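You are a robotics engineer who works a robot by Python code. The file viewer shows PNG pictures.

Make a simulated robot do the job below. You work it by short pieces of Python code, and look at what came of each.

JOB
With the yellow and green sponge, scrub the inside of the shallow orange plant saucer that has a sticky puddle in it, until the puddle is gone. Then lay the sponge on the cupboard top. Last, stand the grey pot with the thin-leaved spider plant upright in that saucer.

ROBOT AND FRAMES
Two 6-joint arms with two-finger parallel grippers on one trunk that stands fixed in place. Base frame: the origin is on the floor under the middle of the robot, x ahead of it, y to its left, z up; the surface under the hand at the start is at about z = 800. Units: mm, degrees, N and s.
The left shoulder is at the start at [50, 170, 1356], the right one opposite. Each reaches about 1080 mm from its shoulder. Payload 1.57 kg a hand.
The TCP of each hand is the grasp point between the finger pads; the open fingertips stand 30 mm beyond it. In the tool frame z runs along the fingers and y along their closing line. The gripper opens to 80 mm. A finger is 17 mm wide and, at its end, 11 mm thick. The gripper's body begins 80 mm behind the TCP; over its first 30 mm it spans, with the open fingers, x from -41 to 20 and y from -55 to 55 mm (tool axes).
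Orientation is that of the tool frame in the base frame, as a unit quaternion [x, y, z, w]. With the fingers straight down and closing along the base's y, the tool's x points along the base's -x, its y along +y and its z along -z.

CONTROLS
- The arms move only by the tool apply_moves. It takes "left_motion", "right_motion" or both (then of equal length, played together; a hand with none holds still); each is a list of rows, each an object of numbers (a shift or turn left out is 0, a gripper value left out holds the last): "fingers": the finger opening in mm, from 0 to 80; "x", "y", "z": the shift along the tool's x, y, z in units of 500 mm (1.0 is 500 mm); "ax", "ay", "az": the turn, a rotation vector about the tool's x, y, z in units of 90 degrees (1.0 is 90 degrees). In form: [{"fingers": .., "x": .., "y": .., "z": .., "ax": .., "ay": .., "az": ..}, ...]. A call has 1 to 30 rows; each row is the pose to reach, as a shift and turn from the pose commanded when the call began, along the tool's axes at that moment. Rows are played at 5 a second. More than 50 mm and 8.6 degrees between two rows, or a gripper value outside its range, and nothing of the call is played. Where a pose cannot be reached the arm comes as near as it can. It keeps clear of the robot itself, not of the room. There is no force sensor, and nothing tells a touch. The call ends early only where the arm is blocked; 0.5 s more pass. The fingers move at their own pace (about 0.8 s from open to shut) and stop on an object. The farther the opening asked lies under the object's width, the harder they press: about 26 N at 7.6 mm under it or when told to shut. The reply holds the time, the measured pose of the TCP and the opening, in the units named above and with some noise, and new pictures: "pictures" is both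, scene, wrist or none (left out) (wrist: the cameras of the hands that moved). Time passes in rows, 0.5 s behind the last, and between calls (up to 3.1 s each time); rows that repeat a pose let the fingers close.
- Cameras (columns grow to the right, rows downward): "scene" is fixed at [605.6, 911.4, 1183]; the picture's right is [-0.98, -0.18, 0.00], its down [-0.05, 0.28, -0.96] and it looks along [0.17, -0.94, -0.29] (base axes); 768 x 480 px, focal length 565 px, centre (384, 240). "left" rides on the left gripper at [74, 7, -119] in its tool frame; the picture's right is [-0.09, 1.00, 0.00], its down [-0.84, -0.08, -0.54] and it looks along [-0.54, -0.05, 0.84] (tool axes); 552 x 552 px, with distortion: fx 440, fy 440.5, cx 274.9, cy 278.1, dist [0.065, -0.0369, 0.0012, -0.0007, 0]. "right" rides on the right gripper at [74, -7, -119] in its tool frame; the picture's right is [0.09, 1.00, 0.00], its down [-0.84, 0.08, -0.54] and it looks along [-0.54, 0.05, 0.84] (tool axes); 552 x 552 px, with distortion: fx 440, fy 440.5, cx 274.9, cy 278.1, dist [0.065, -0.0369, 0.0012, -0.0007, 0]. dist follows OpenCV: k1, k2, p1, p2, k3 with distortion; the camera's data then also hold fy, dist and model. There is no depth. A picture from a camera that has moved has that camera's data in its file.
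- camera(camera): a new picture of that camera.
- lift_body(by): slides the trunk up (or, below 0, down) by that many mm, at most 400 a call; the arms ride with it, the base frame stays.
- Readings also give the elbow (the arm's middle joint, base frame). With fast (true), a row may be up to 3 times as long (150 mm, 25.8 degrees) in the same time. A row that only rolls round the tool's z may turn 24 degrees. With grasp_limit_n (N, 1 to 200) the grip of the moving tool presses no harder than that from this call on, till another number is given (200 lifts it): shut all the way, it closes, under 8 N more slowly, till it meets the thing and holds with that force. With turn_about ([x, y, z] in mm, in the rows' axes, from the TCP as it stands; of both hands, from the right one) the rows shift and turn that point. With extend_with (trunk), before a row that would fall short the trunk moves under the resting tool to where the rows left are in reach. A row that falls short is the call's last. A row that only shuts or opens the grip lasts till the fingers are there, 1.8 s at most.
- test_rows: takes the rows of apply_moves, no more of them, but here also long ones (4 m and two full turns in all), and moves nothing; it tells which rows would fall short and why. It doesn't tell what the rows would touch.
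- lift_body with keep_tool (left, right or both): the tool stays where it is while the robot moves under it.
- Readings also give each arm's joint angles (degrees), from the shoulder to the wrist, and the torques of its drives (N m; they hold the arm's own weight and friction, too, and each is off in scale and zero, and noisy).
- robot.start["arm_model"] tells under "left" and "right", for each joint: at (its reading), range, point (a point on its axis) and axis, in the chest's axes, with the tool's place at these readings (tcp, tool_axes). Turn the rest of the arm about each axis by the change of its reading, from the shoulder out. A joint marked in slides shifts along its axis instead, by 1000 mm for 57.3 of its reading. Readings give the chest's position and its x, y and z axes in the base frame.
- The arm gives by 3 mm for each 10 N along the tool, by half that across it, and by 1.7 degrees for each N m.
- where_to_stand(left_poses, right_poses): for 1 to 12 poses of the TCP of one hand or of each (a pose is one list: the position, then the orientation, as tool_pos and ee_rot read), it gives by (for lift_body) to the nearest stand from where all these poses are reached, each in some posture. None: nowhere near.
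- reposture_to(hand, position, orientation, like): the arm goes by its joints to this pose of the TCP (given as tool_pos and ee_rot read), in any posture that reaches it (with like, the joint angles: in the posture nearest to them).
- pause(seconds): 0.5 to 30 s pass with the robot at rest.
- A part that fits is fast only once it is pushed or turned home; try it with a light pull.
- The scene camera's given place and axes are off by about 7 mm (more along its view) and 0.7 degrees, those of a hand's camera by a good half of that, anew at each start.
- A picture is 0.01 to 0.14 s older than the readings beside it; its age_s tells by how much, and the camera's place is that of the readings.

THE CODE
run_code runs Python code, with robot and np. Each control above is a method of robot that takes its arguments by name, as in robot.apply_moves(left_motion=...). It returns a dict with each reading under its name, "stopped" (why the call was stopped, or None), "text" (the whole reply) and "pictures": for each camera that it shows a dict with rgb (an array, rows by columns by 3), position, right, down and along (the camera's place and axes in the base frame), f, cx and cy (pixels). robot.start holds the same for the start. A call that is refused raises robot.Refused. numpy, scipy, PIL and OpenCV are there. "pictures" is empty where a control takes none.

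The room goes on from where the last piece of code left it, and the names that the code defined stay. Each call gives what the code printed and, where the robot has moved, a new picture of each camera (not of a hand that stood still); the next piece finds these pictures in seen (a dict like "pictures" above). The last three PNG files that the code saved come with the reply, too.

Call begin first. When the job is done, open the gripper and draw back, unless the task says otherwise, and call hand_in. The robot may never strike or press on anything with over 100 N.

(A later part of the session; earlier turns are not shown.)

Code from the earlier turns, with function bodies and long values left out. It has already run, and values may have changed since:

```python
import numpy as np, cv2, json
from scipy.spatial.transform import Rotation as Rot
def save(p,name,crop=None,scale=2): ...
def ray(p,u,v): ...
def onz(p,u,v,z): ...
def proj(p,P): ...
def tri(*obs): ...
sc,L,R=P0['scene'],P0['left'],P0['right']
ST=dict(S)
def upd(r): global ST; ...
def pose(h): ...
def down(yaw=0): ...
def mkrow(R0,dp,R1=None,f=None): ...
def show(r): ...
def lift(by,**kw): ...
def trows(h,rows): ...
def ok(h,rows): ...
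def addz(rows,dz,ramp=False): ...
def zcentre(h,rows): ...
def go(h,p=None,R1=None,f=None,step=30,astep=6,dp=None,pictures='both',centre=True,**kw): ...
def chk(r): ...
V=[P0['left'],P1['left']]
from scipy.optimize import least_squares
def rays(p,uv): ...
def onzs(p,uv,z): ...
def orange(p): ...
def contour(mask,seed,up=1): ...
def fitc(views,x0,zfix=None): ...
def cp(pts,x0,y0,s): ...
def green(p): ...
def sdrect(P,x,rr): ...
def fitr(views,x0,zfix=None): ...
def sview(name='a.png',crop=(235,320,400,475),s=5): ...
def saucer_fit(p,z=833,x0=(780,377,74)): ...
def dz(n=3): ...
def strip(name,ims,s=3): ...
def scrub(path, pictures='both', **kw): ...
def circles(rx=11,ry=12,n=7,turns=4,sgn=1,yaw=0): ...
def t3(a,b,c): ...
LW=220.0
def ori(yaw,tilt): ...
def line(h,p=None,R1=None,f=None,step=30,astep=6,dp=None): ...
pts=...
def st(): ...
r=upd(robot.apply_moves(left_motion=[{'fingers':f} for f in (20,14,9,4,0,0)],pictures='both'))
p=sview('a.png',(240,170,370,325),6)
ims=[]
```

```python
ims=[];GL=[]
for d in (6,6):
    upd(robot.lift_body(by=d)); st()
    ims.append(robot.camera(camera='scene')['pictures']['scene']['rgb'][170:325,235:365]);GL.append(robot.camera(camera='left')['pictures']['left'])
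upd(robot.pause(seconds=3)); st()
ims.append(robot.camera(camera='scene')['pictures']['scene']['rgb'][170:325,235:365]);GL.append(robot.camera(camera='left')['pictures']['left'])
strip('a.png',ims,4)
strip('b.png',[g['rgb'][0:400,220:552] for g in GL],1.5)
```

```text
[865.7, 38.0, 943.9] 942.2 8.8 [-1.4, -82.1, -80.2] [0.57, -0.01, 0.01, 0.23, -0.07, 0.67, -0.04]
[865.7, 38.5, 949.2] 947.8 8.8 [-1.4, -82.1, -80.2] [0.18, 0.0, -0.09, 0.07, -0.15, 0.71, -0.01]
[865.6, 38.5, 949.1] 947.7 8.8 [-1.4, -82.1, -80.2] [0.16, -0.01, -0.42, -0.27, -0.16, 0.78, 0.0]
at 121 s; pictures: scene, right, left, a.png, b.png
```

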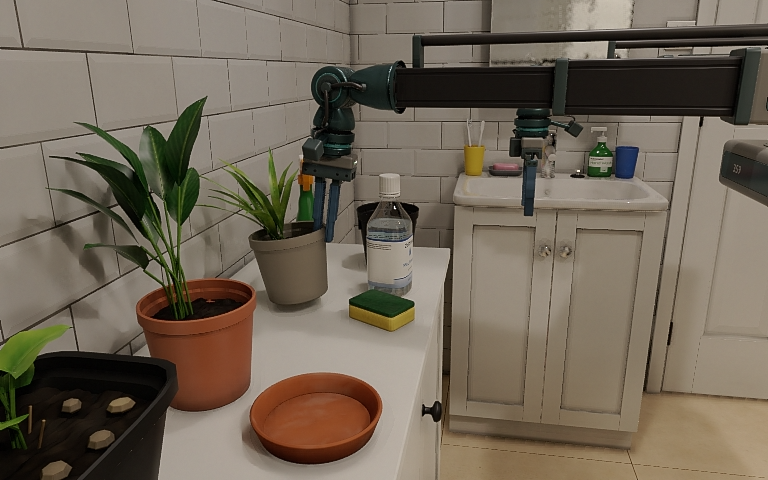

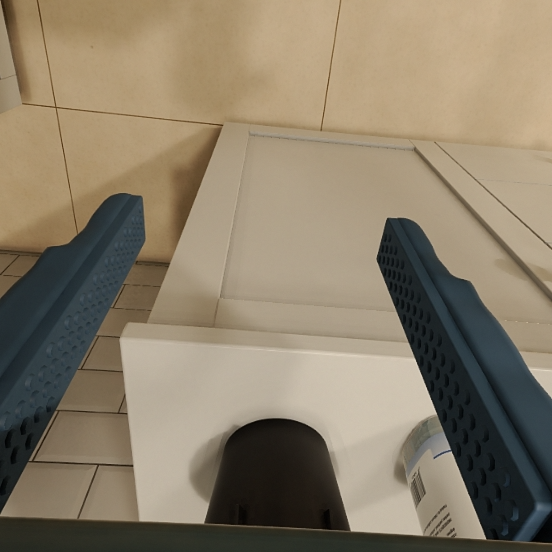

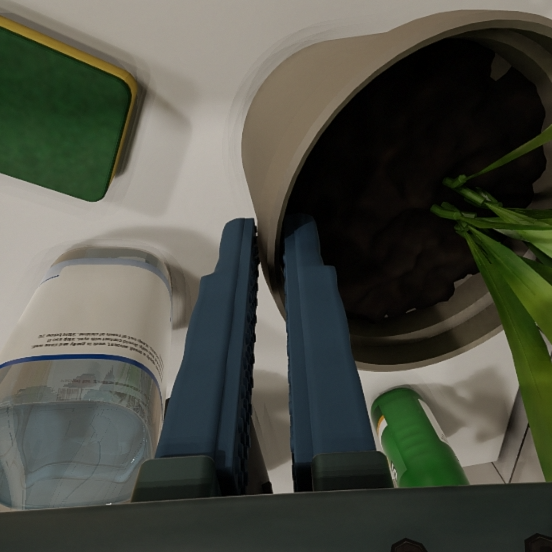

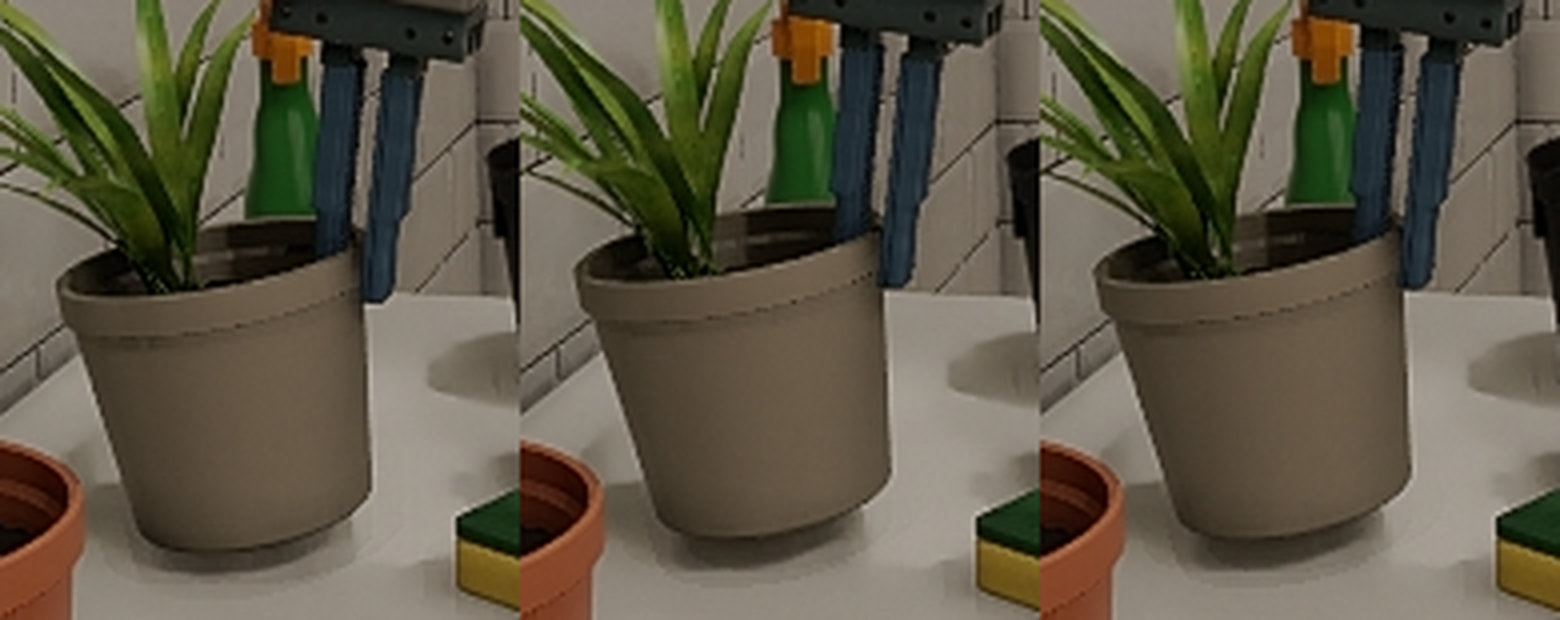

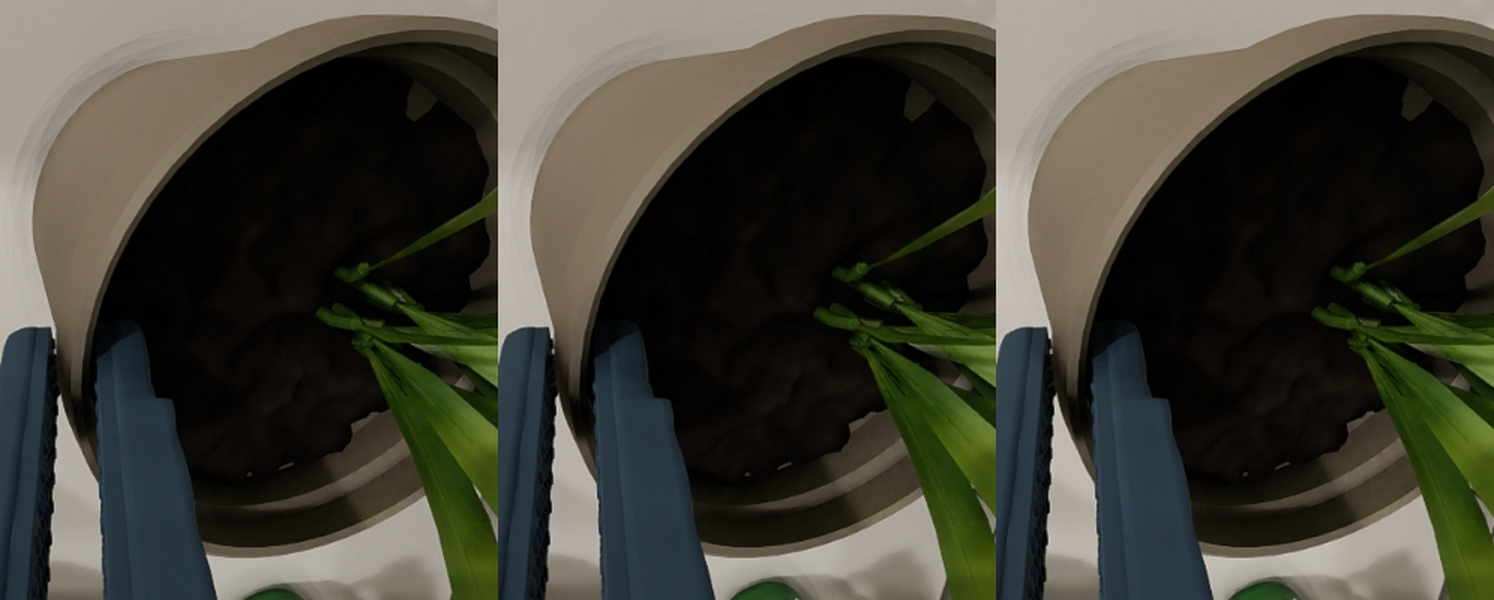

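```python
save(GL[-1],'a.png',(230,0,552,390),3)
print('big leaf tip',tri((V[3],380,441),(V[1],477,479),(sc,192,168)),tri((V[3],380,441),(V[1],477,479)))
print('big leaf base',tri((V[3],270,395),(V[1],364,429),(sc,180,224)))
oc=[(V[3],np.array([(146,320),(160,290),(220,268),(275,290),(294,330),(275,365),(180,372)],float)),(V[1],np.array([(241,360),(255,325),(305,308),(360,325),(381,360),(360,395),(280,408)],float)),(V[2],np.array([(248,575),(280,522),(350,503),(420,527),(450,580),(420,628),(300,637)],float)/1.5)]
print('orange pot',fitc(oc,[940,340,75,930]))
```

```text
big leaf tip (array([ 883.811,  421.842, 1097.386]), [12.5, 9.6, 5.1]) (array([ 980.419,  449.363, 1033.824]), [0.2, 0.2])
big leaf base (array([ 933.04 ,  363.897, 1021.082]), [5.5, 5.1, 1.3])
orange pot (array([945.566, 320.087,  69.416, 927.579]), np.float64(0.8358204555092641))
at 121 s; pictures: a.png
```

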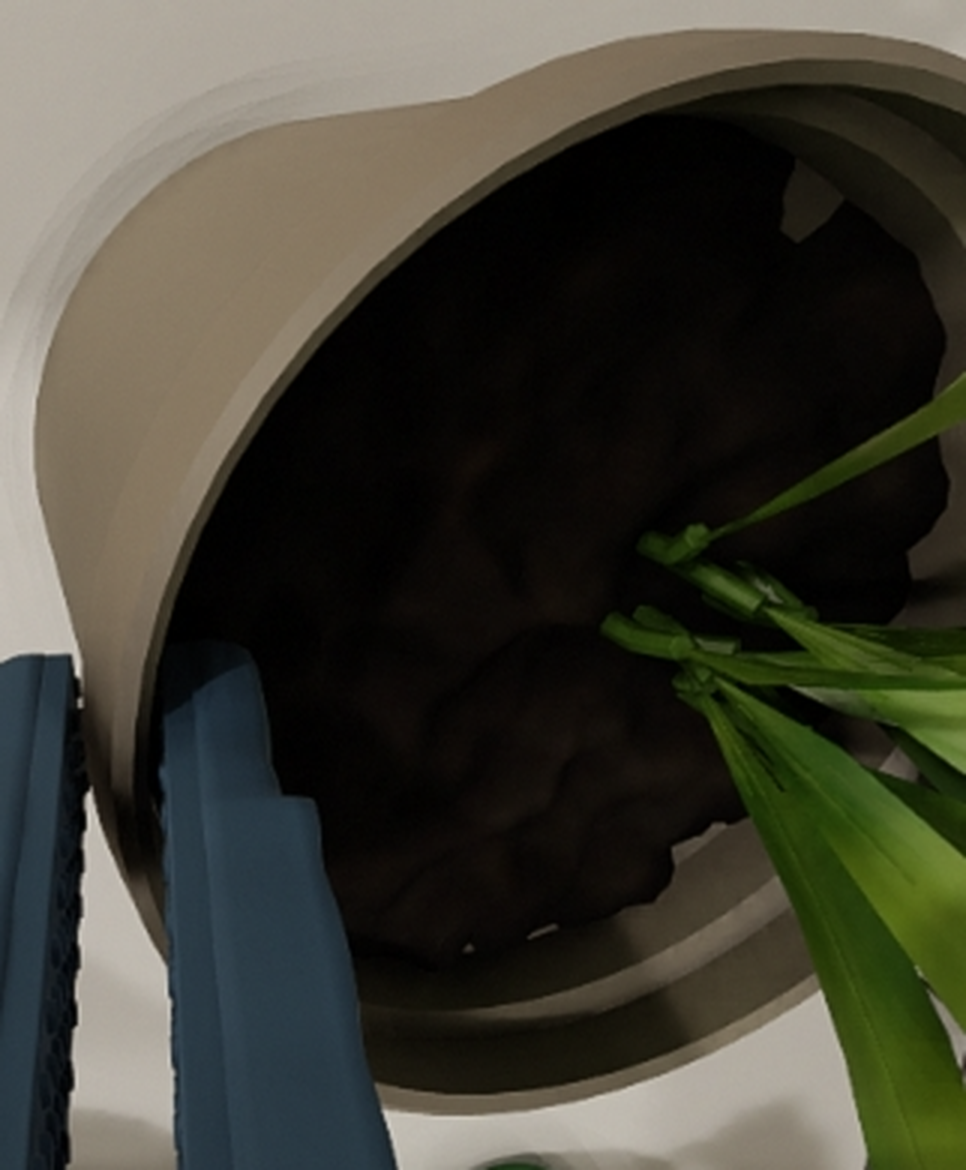

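```python
def fitpot(p,rim,base,x0,rin=62.3,rb=51,H=113.5):
    def res(x):
        n=np.array([np.tan(np.radians(x[3])),np.tan(np.radians(x[4])),1]);n/=np.linalg.norm(n)
        out=[]
        for uv,c,rr in((rim,x[:3],rin),(base,x[:3]-H*n,rb)):
            d=rays(p,uv);o=np.array(p['position']);P=o+d*(((c-o)@n)/(d@n))[:,None]
            out.append(np.linalg.norm(P-c,axis=1)-rr)
        return np.concatenate(out)
    s=least_squares(res,x0);x=s.x
    n=np.array([np.tan(np.radians(x[3])),np.tan(np.radians(x[4])),1]);n/=np.linalg.norm(n)
    return x,x[:3]-H*n,n,abs(s.fun).max()
rim=cp([(134,780),(147,650),(190,520),(260,400),(380,262),(500,165),(640,98),(800,60),(900,66),(960,85),(480,1093),(600,1078),(700,1042),(800,985)],230,0,3)
base=cp([(35,440),(50,340),(100,245),(180,170),(280,125)],230,0,3)
x,b,n,e=fitpot(GL[-1],rim,base,[930,36,935,7,0]);print(x,b,n,e)
tp,tR=pose('left')
bT=tR.inv().apply(b-tp);nT=tR.inv().apply(n);print(bT,nT)
def potnow():
    tp,tR=pose('left');nn=tR.apply(nT);print('pot base',tp+tR.apply(bT),'lean x,y',np.degrees(np.arctan(nn[:2]/nn[2])))
r=lift(25);r=lift(25)
r=go('left',[845,70],ori(-90,13),step=7,astep=1)
potnow()
```

```text
[928.511  35.597 935.287   6.972  -0.539] [914.734  36.657 822.631] [ 0.121 -0.009  0.993] 0.6067887364692055
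[ -2.013  31.171 132.046] [-0.01   0.257 -0.966]
t 121.5 stopped None
  left [865.8  36.4 972.5] [0.704 0.707 0.05  0.049] w 8.9 q [ -9.6   0.   10.9  11.7  -1.4 -82.  -80.1] tq [ 0.1   0.   -0.14  0.04 -0.14  0.69  0.  ]
  right [ 518.4 -231.   971.5] [ 0.     1.     0.    -0.002] w 80.2 q [  7.5   0.    0.7   3.4   0.  -90.   -7.5] tq [-0.41 -0.01  0.06  0.06  0.   -0.03  0.01]
  chest [   2.6   -0.7 1192.3]
t 122.5 stopped None
  left [864.9  37.4 999. ] [0.704 0.707 0.049 0.049] w 8.9 q [ -9.6   0.   10.9  11.7  -1.4 -82.1 -80.1] tq [ 0.1  -0.03 -0.12  0.05 -0.15  0.73  0.  ]
  right [ 521.  -231.8  997.1] [ 0.     1.     0.    -0.001] w 80.2 q [  7.4   0.    0.7   3.4   0.  -90.   -7.4] tq [-0.17 -0.02 -0.42 -0.42  0.01 -0.02  0.  ]
  chest [   2.7   -0.8 1218.8]
  zband [-2, -1, 0, 1, 2]
t 124.2 stopped None
  left [ 845.1   71.8 1003.1] [0.702 0.703 0.083 0.082] w 10.1 q [ -7.6   0.    9.6  10.4  -1.8 -76.6 -82.1] tq [ 0.35 -0.02 -0.2  -0.1  -0.18  1.14 -0.03]
  right [ 520.9 -231.7  997.1] [ 0.     1.     0.    -0.001] w 80.2 q [  7.4   0.    0.7   3.4   0.  -90.   -7.4] tq [-0.04 -0.01  0.01  0.1  -0.01 -0.02  0.  ]
  chest [   2.6   -0.7 1218.7]
pot base [906.018  70.032 881.866] lean x,y [ 1.521 -0.65 ]
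at 124 s; pictures: scene, right, left
```

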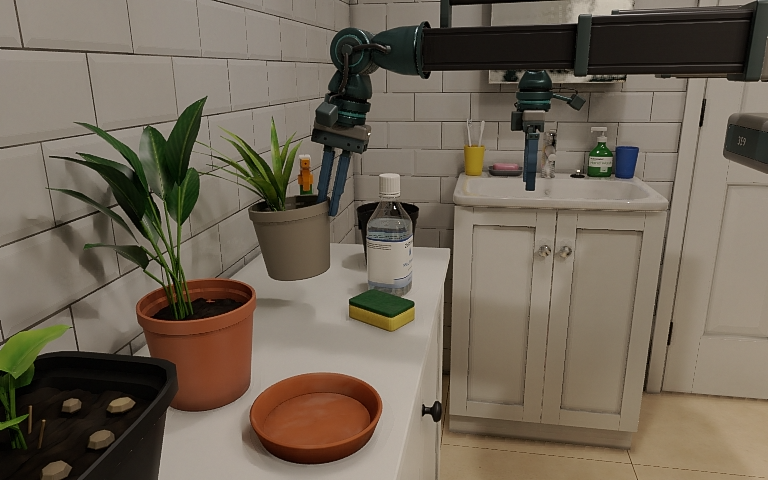

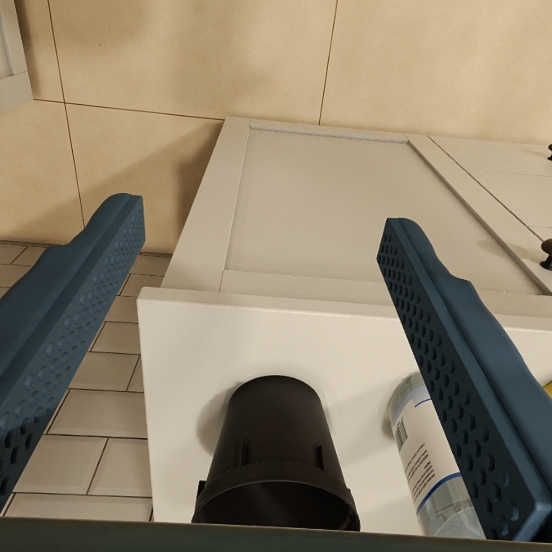

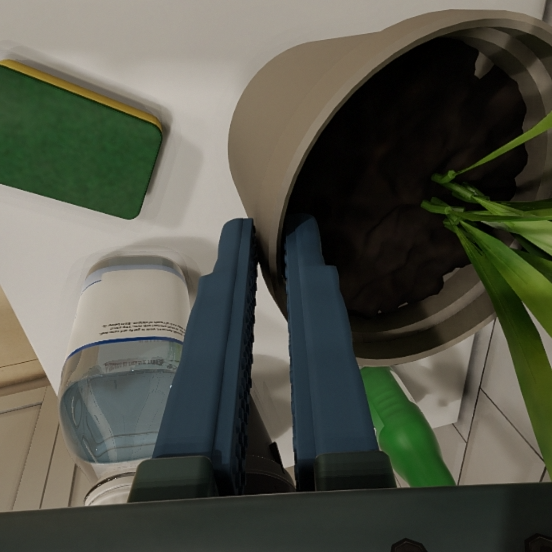

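```python
A=[seen['left']]
for d in (-20,-20,-20):
    upd(robot.lift_body(by=d)); st()
A.append(robot.camera(camera='left')['pictures']['left'])
upd(robot.pause(seconds=3)); st()
A.append(robot.camera(camera='left')['pictures']['left'])
strip('b.png',[g['rgb'][0:400,220:552] for g in A],1.5)
p=sview('a.png',(240,170,370,325),6)
save(A[-1],'c.png',(220,0,552,390),3)
```

```text
[845.5, 71.3, 983.4] 977.1 10.6 [-1.8, -76.6, -82.1] [-0.1, -0.01, -0.33, -0.23, -0.16, 1.1, 0.0]
[845.2, 70.9, 965.0] 959.3 10.8 [-1.8, -76.7, -82.1] [-0.21, -0.01, 0.16, 0.2, -0.16, 1.07, -0.01]
[845.0, 70.9, 942.1] 937.0 10.9 [-1.8, -76.7, -82.1] [0.2, -0.03, -0.03, 0.14, -0.16, 0.96, 0.0]
[844.2, 70.5, 943.3] 939.1 10.9 [-1.8, -76.7, -82.1] [0.06, -0.02, -0.52, -0.33, -0.15, 1.01, 0.0]
at 130 s; pictures: scene, right, left, b.png, a.png, c.png
```

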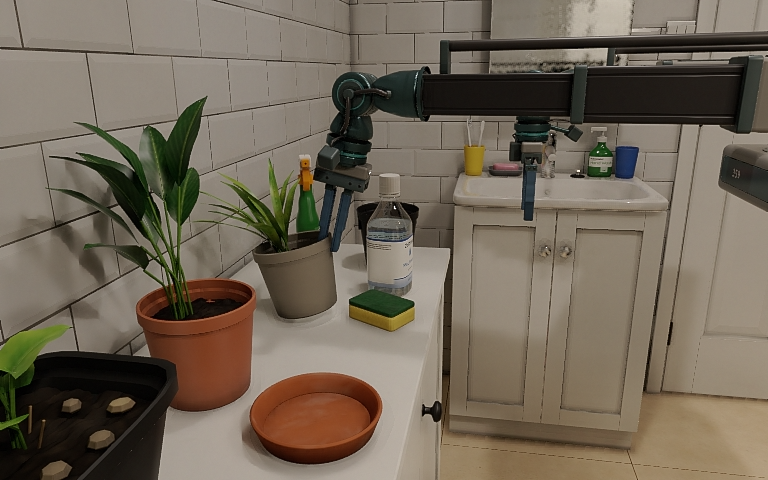

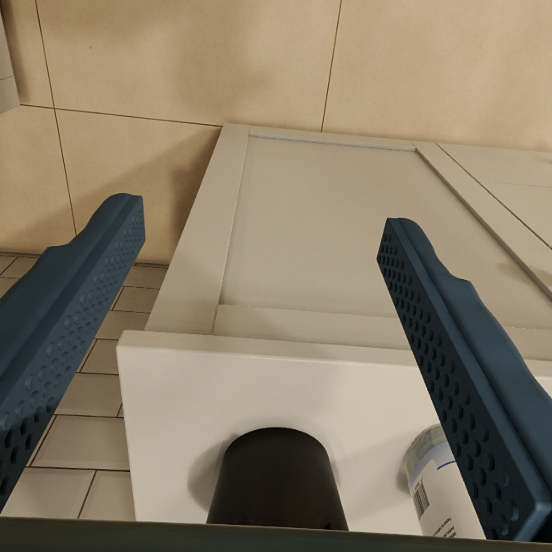

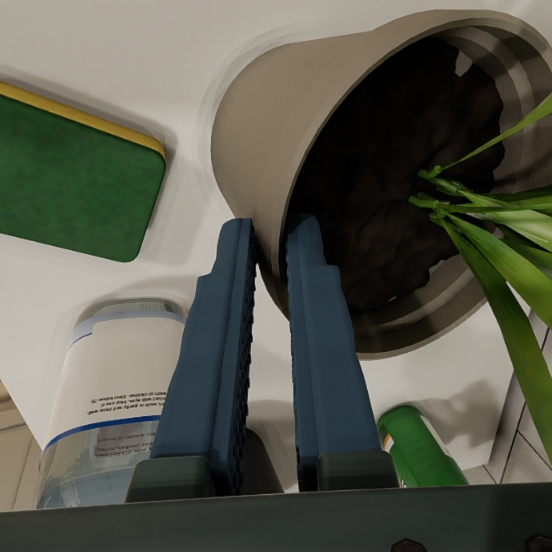

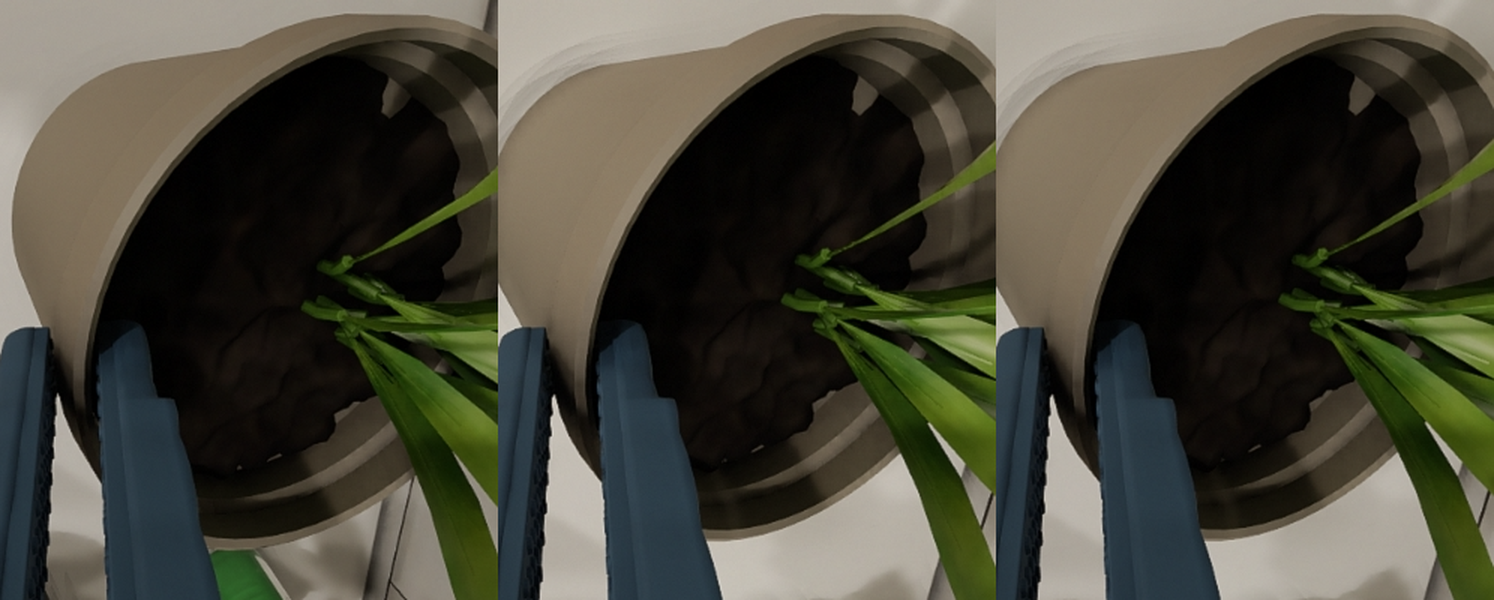

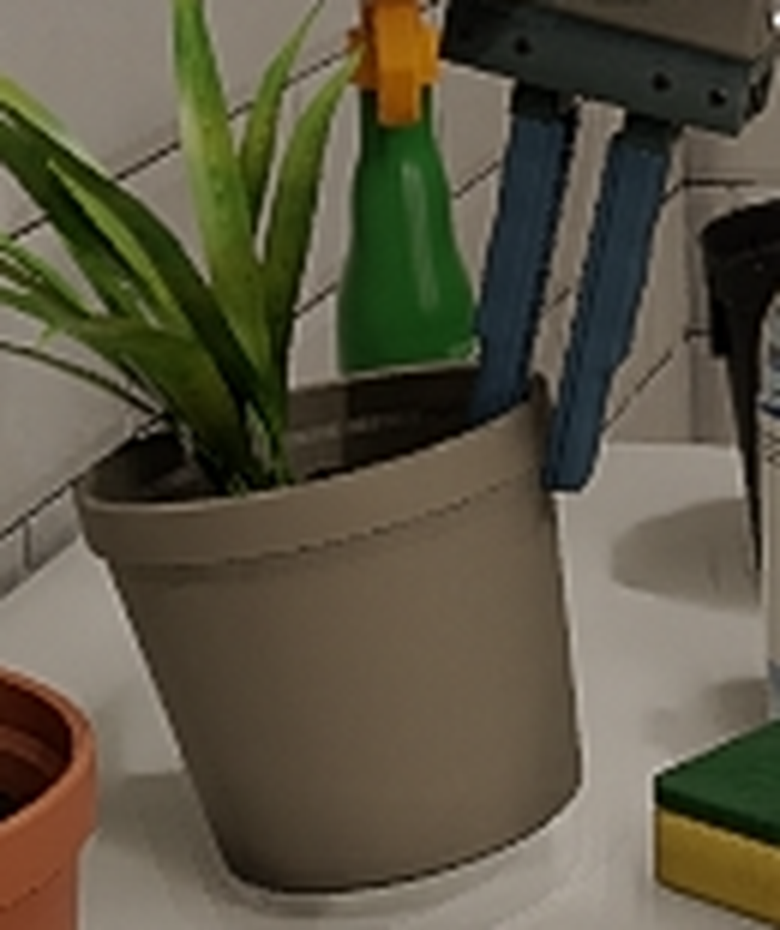

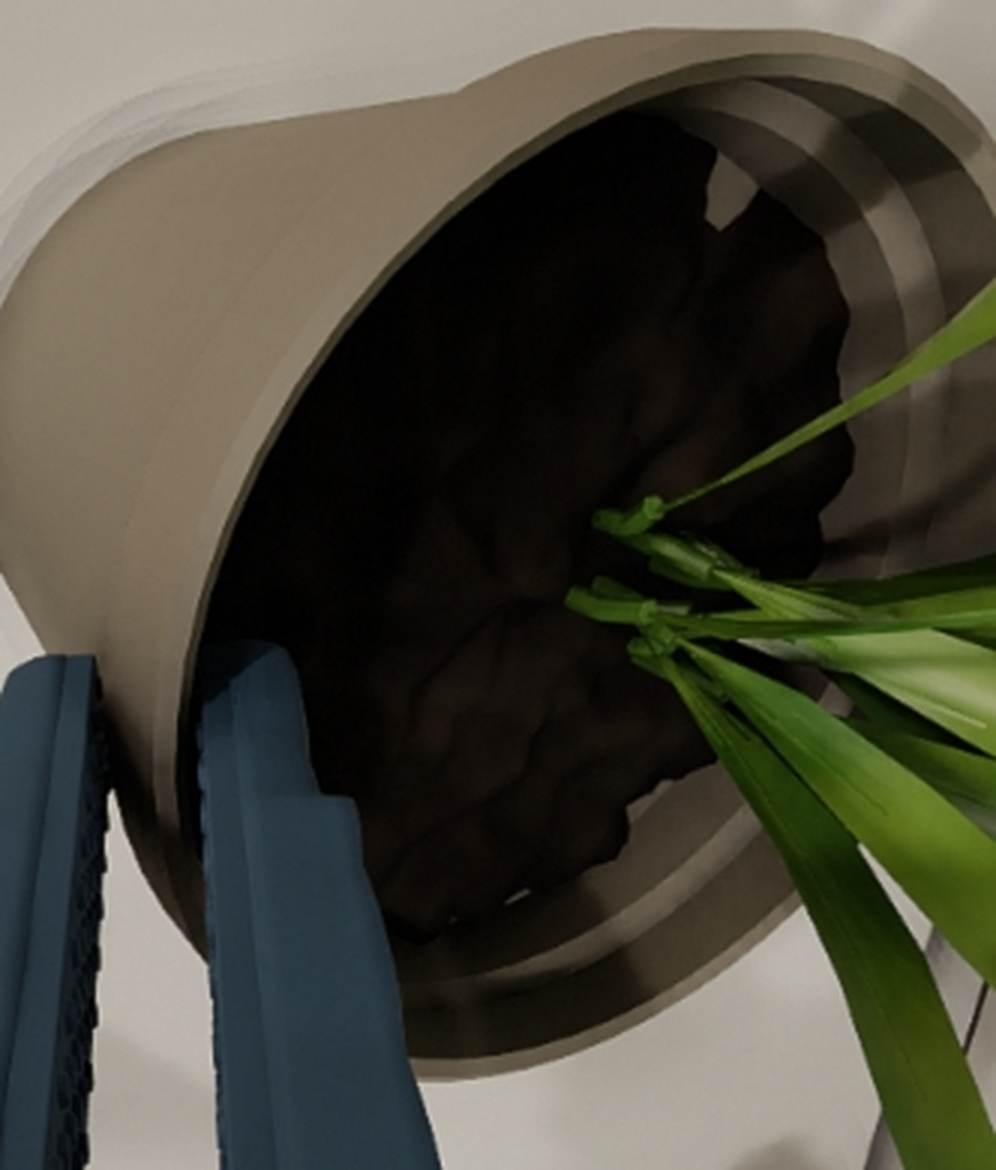

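```python
for d in (12,12): upd(robot.lift_body(by=d)); st()
r=go('left',[838,80],ori(-90,11),step=3,astep=0.6,pictures='none')
for d in (12,14): upd(robot.lift_body(by=d)); st()
def smooth(h,p,R1=None,n=20,pictures='both'):
    p0,R0=pose(h)
    if R1 is None: R1=R0
    w0=p0-LW*R0.apply([0,0,1]); w1=np.array([p[0],p[1],0.])-LW*R1.apply([0,0,1]); w1[2]=w0[2]
    rv=(R0.inv()*R1).as_rotvec();rows=[]
    for i in range(1,n+1):
        s=(1-np.cos(np.pi*i/n))/2;Ri=R0*Rot.from_rotvec(rv*s)
        rows.append(mkrow(R0,w0+(w1-w0)*s+LW*Ri.apply([0,0,1])-p0,Ri))
    if not ok(h,rows): rows=zcentre(h,rows)
    r=upd(robot.apply_moves(**{h+'_motion':rows},pictures=pictures));chk(r);st();return r
r=smooth('left',[745,200],ori(-90,11),n=22)
```

```text
[844.2, 70.5, 956.1] 950.5 10.9 [-1.8, -76.5, -82.1] [0.48, -0.01, -0.1, 0.33, -0.16, 0.94, -0.01]
[845.2, 71.7, 966.5] 961.5 10.9 [-1.8, -76.6, -82.1] [0.75, -0.01, -0.43, -0.29, -0.15, 1.1, -0.04]
  zband [-2, -1, 0, 1, 2]
t 132.5 stopped None
  left [839.1  79.3 965.8] [0.704 0.704 0.068 0.067] w 10.9 q [ -6.9   0.    9.6  10.4  -1.4 -79.  -82.9] tq [ 0.01 -0.02 -0.17 -0.4  -0.09  0.89 -0.01]
  right [ 520.6 -232.2  961.5] [ 0.     1.     0.    -0.001] w 80.2 q [  7.4   0.    0.7   3.4   0.  -90.   -7.4] tq [-0.02 -0.01  0.02 -0.32 -0.01 -0.02  0.01]
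  chest [   1.5   -0.3 1182.8]
[837.7, 79.3, 978.2] 974.0 10.9 [-1.5, -78.9, -82.8] [0.04, -0.02, -0.08, 0.11, -0.13, 0.84, -0.01]
[838.0, 78.3, 992.3] 987.9 10.9 [-1.4, -78.9, -82.8] [0.31, 0.0, -0.32, -0.26, -0.15, 0.9, -0.01]
[744.1, 200.7, 990.7] 987.8 11.8 [0.7, -78.9, -92.7] [0.44, -0.01, 0.11, -0.23, 0.03, 0.84, -0.03]
at 139 s; pictures: scene, right, left
```

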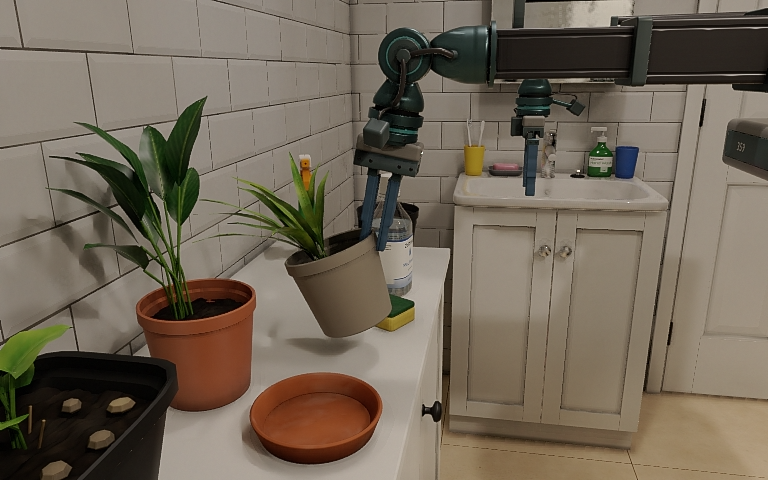

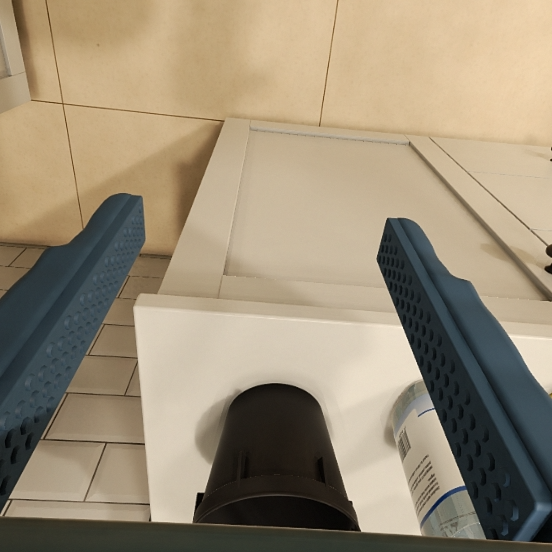

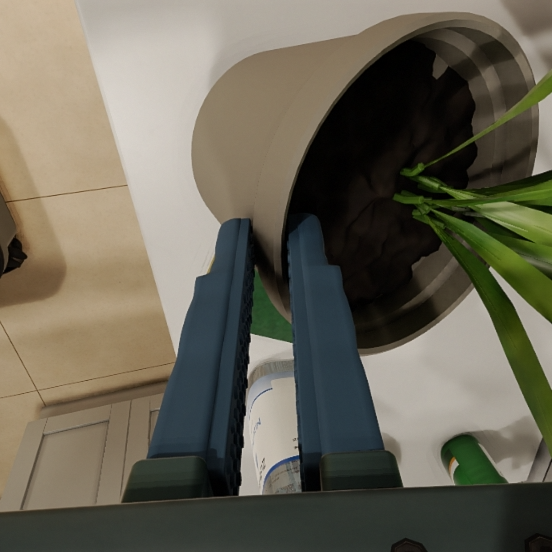

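```python
save(seen['left'],'c.png',(180,0,552,370),2.8)
save(seen['scene'],'a.png',(270,190,420,360),6)
```

```text
at 139 s; pictures: c.png, a.png
```

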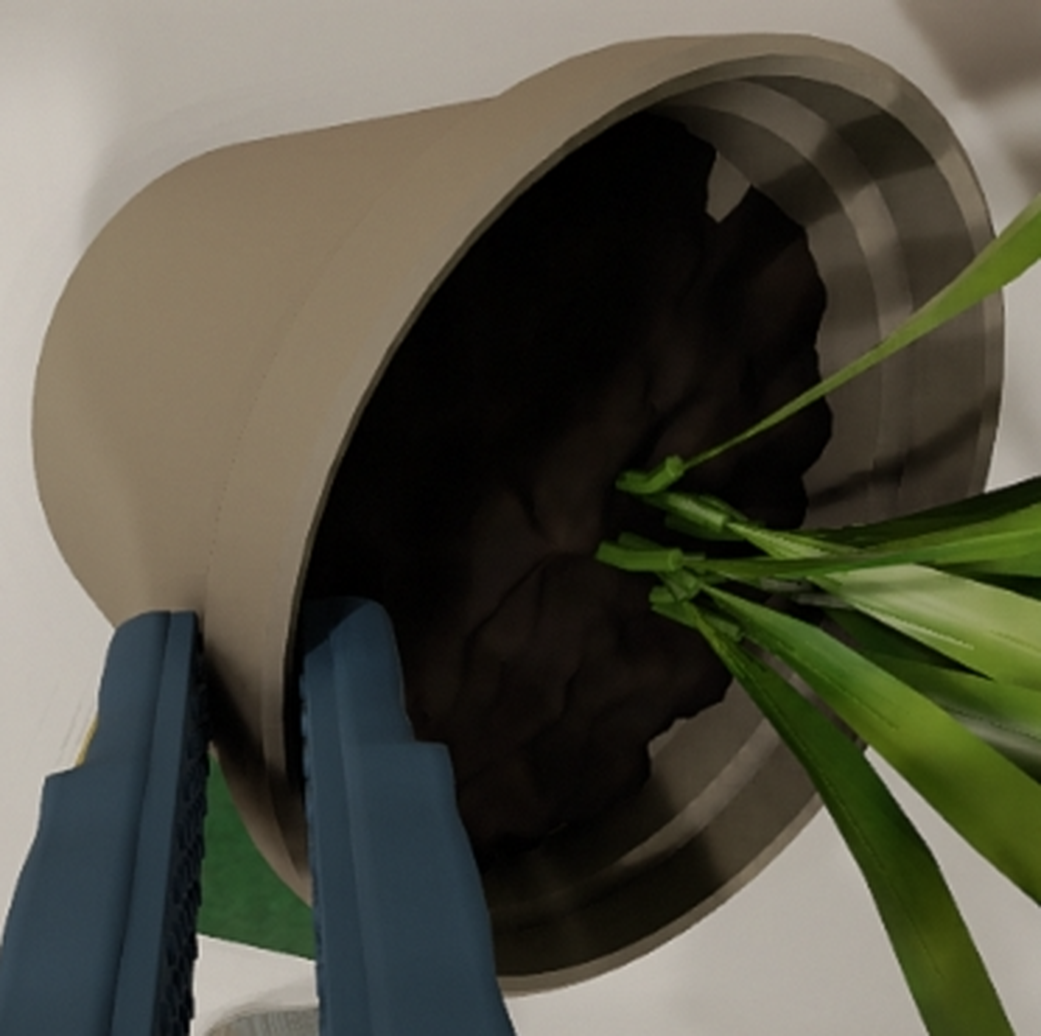

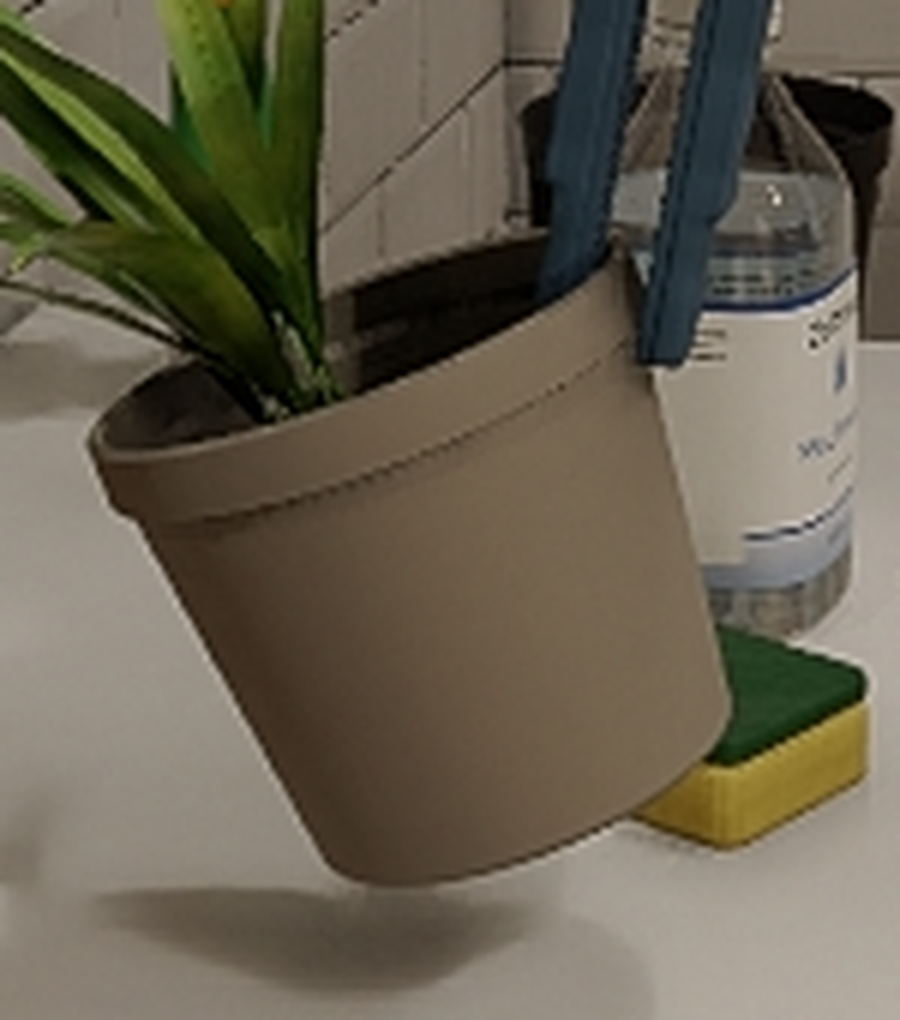

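```python
rim=cp([(283,700),(298,570),(345,430),(430,290),(520,180),(640,95),(770,56),(870,80),(945,160),(985,330),(975,450),(540,972),(650,930),(760,850)],180,0,2.8)
base=cp([(33,420),(50,310),(100,230),(170,172),(50,520),(90,595)],180,0,2.8)
x,b,n,e=fitpot(seen['left'],rim,base,[810,200,965,17,0]);print(x,b,n,e)
th=np.radians(x[3]); edge=b+51*np.array([np.cos(th),0,-np.sin(th)]);print('far edge',edge)
for d in (-14,-14): upd(robot.lift_body(by=d)); st()
p=sview('a.png',(260,200,420,380),5)
```

```text
[807.013 199.006 963.748  19.242   0.609] [769.61  197.866 856.594] [0.33  0.01  0.944] 0.7860554751199942
far edge [817.761 197.866 839.786]
[745.0, 201.5, 977.4] 974.0 11.8 [0.7, -79.0, -92.7] [0.02, -0.01, -0.3, -0.25, 0.03, 0.9, 0.0]
[744.6, 201.0, 963.1] 960.2 11.8 [0.7, -79.0, -92.7] [-0.09, -0.02, 0.09, -0.17, 0.05, 0.9, 0.0]
at 141 s; pictures: scene, right, left, a.png
```

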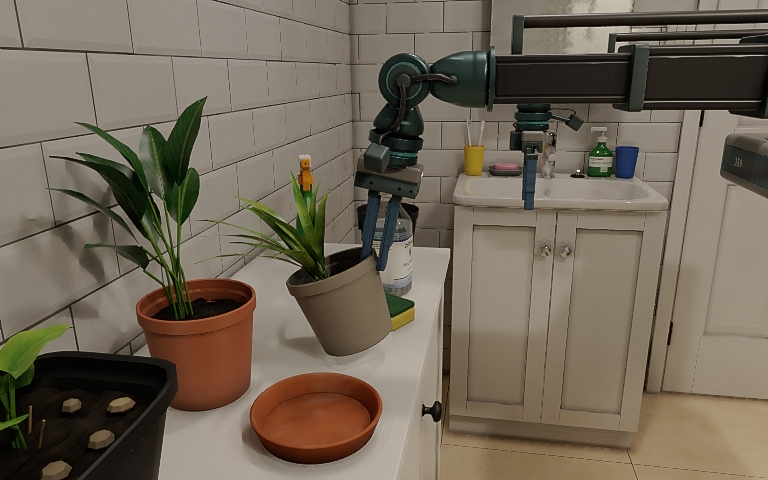

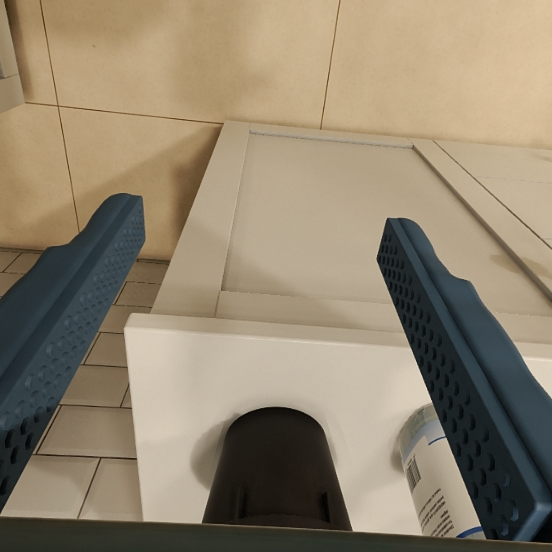

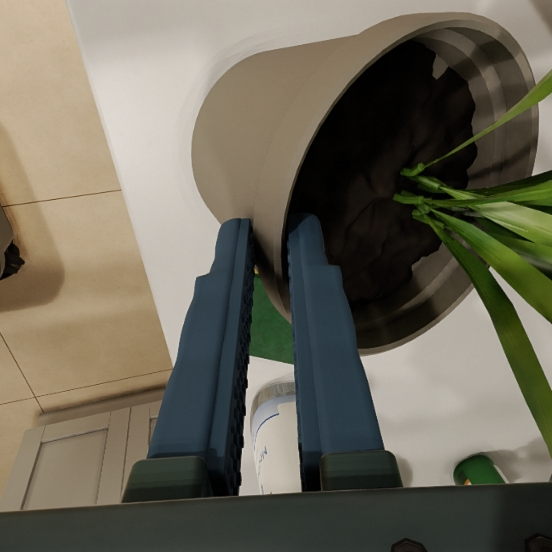

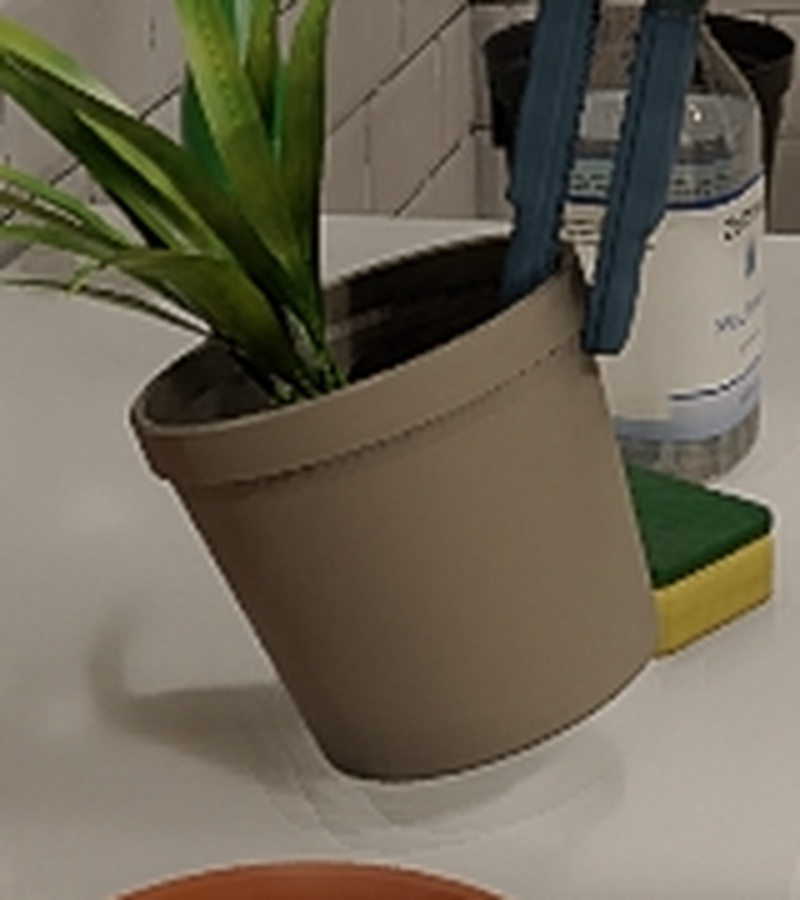

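```python
for d in (-5,-4): upd(robot.lift_body(by=d)); st()
def ge(th): t=np.radians(th); return np.array([-115*np.cos(t)+108*np.sin(t),115*np.sin(t)+108*np.cos(t)])
def stepx(dx,dtilt=0):
    p0,R0=pose('left');R1=Rot.from_euler('y',-dtilt,degrees=True)*R0
    rows=line('left',[p0[0]+dx,p0[1]],R1,step=4,astep=2)
    if not ok('left',rows): rows=zcentre('left',rows)
    r=upd(robot.apply_moves(left_motion=rows,pictures='none'));chk(r)
ths=[19.2,16.5,14,11.5,9]
ims=[]
for a,b_ in zip(ths[:-1],ths[1:]):
    d=ge(b_)-ge(a)
    upd(robot.lift_body(by=float(d[1]))); stepx(d[0]); st()
    ims.append(robot.camera(camera='scene')['pictures']['scene']['rgb'][220:380,275:425])
strip('a.png',ims,2.7)
```

```text
[745.7, 200.4, 958.1] 955.7 11.8 [0.6, -79.1, -92.7] [-0.19, -0.02, -0.32, -0.12, 0.0, 0.77, 0.01]
[744.6, 200.5, 955.7] 950.9 11.8 [0.7, -78.9, -92.7] [-0.12, -0.02, -0.03, 0.09, -0.04, 0.74, 0.04]
[738.8, 201.1, 950.8] 947.1 11.0 [0.6, -78.9, -92.7] [0.57, -0.02, -0.73, -0.64, 0.1, 0.76, -0.05]
[732.9, 201.8, 947.5] 943.9 10.6 [0.8, -79.1, -92.9] [0.53, -0.01, -0.08, -0.1, 0.0, 0.57, -0.01]
[728.5, 201.2, 943.4] 939.7 10.1 [0.7, -79.2, -92.9] [-0.61, -0.03, -0.55, -0.47, -0.02, 0.74, 0.03]
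[722.8, 202.0, 939.3] 936.7 9.6 [0.8, -79.2, -92.9] [0.48, -0.01, 0.11, 0.19, 0.0, 0.68, -0.01]
at 147 s; pictures: scene, right, left, a.png
```

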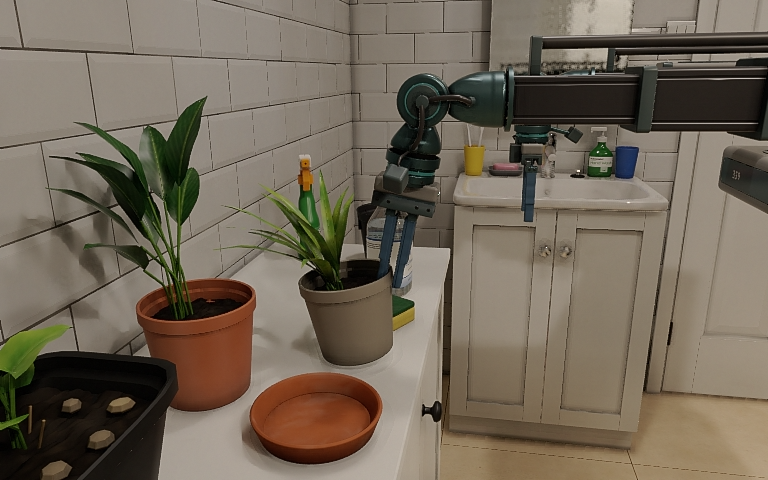

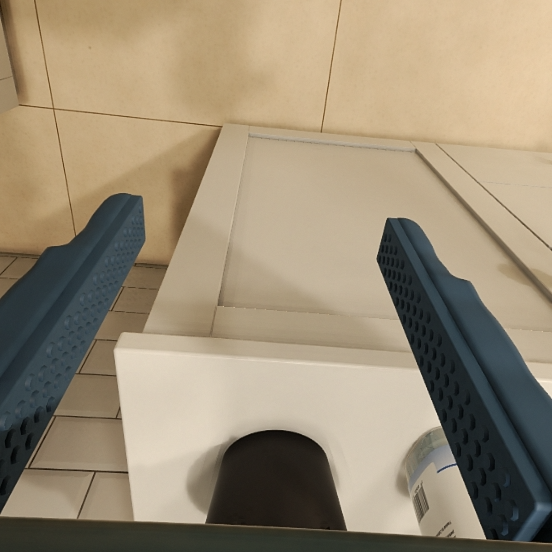

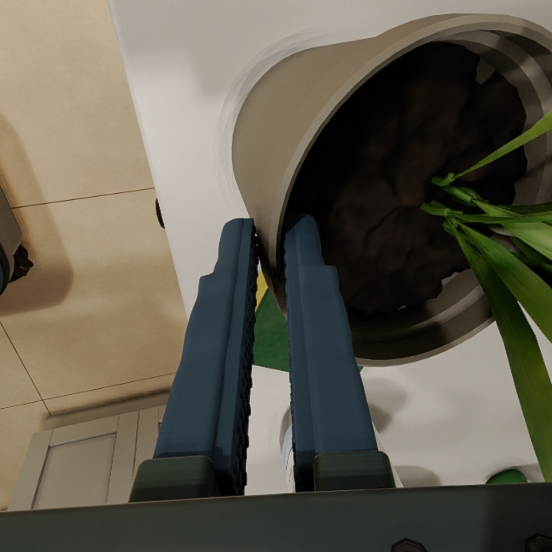

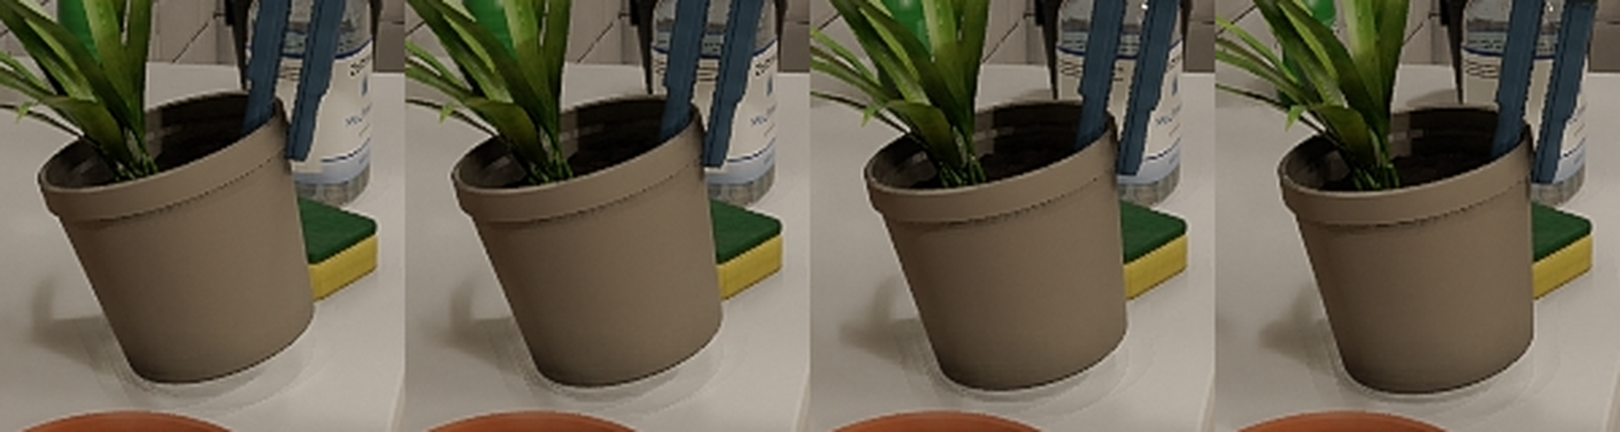

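```python
ths=[9,6.5,4,2,0.3]
ims=[]
for a,b_ in zip(ths[:-1],ths[1:]):
    d=ge(b_)-ge(a)
    upd(robot.lift_body(by=float(d[1]))); stepx(d[0]); st()
    ims.append(robot.camera(camera='scene')['pictures']['scene']['rgb'][220:380,285:435])
strip('a.png',ims,2.7)
```

```text
[716.4, 202.3, 934.7] 931.5 9.2 [0.7, -79.1, -92.9] [0.39, -0.01, -0.52, 0.01, 0.03, 0.69, -0.01]
[712.1, 201.6, 931.9] 928.9 8.9 [0.7, -79.2, -93.0] [0.42, 0.0, -0.16, -0.09, 0.07, 0.52, 0.0]
[709.0, 201.2, 927.1] 923.3 8.6 [0.7, -78.6, -92.9] [-0.12, -0.01, -0.86, -0.78, 0.06, 0.16, 0.02]
[704.2, 199.8, 925.4] 920.6 8.6 [0.8, -78.2, -93.0] [0.65, -0.01, -1.56, -1.59, -0.03, -1.02, -0.03]
at 152 s; pictures: scene, right, left, a.png
```

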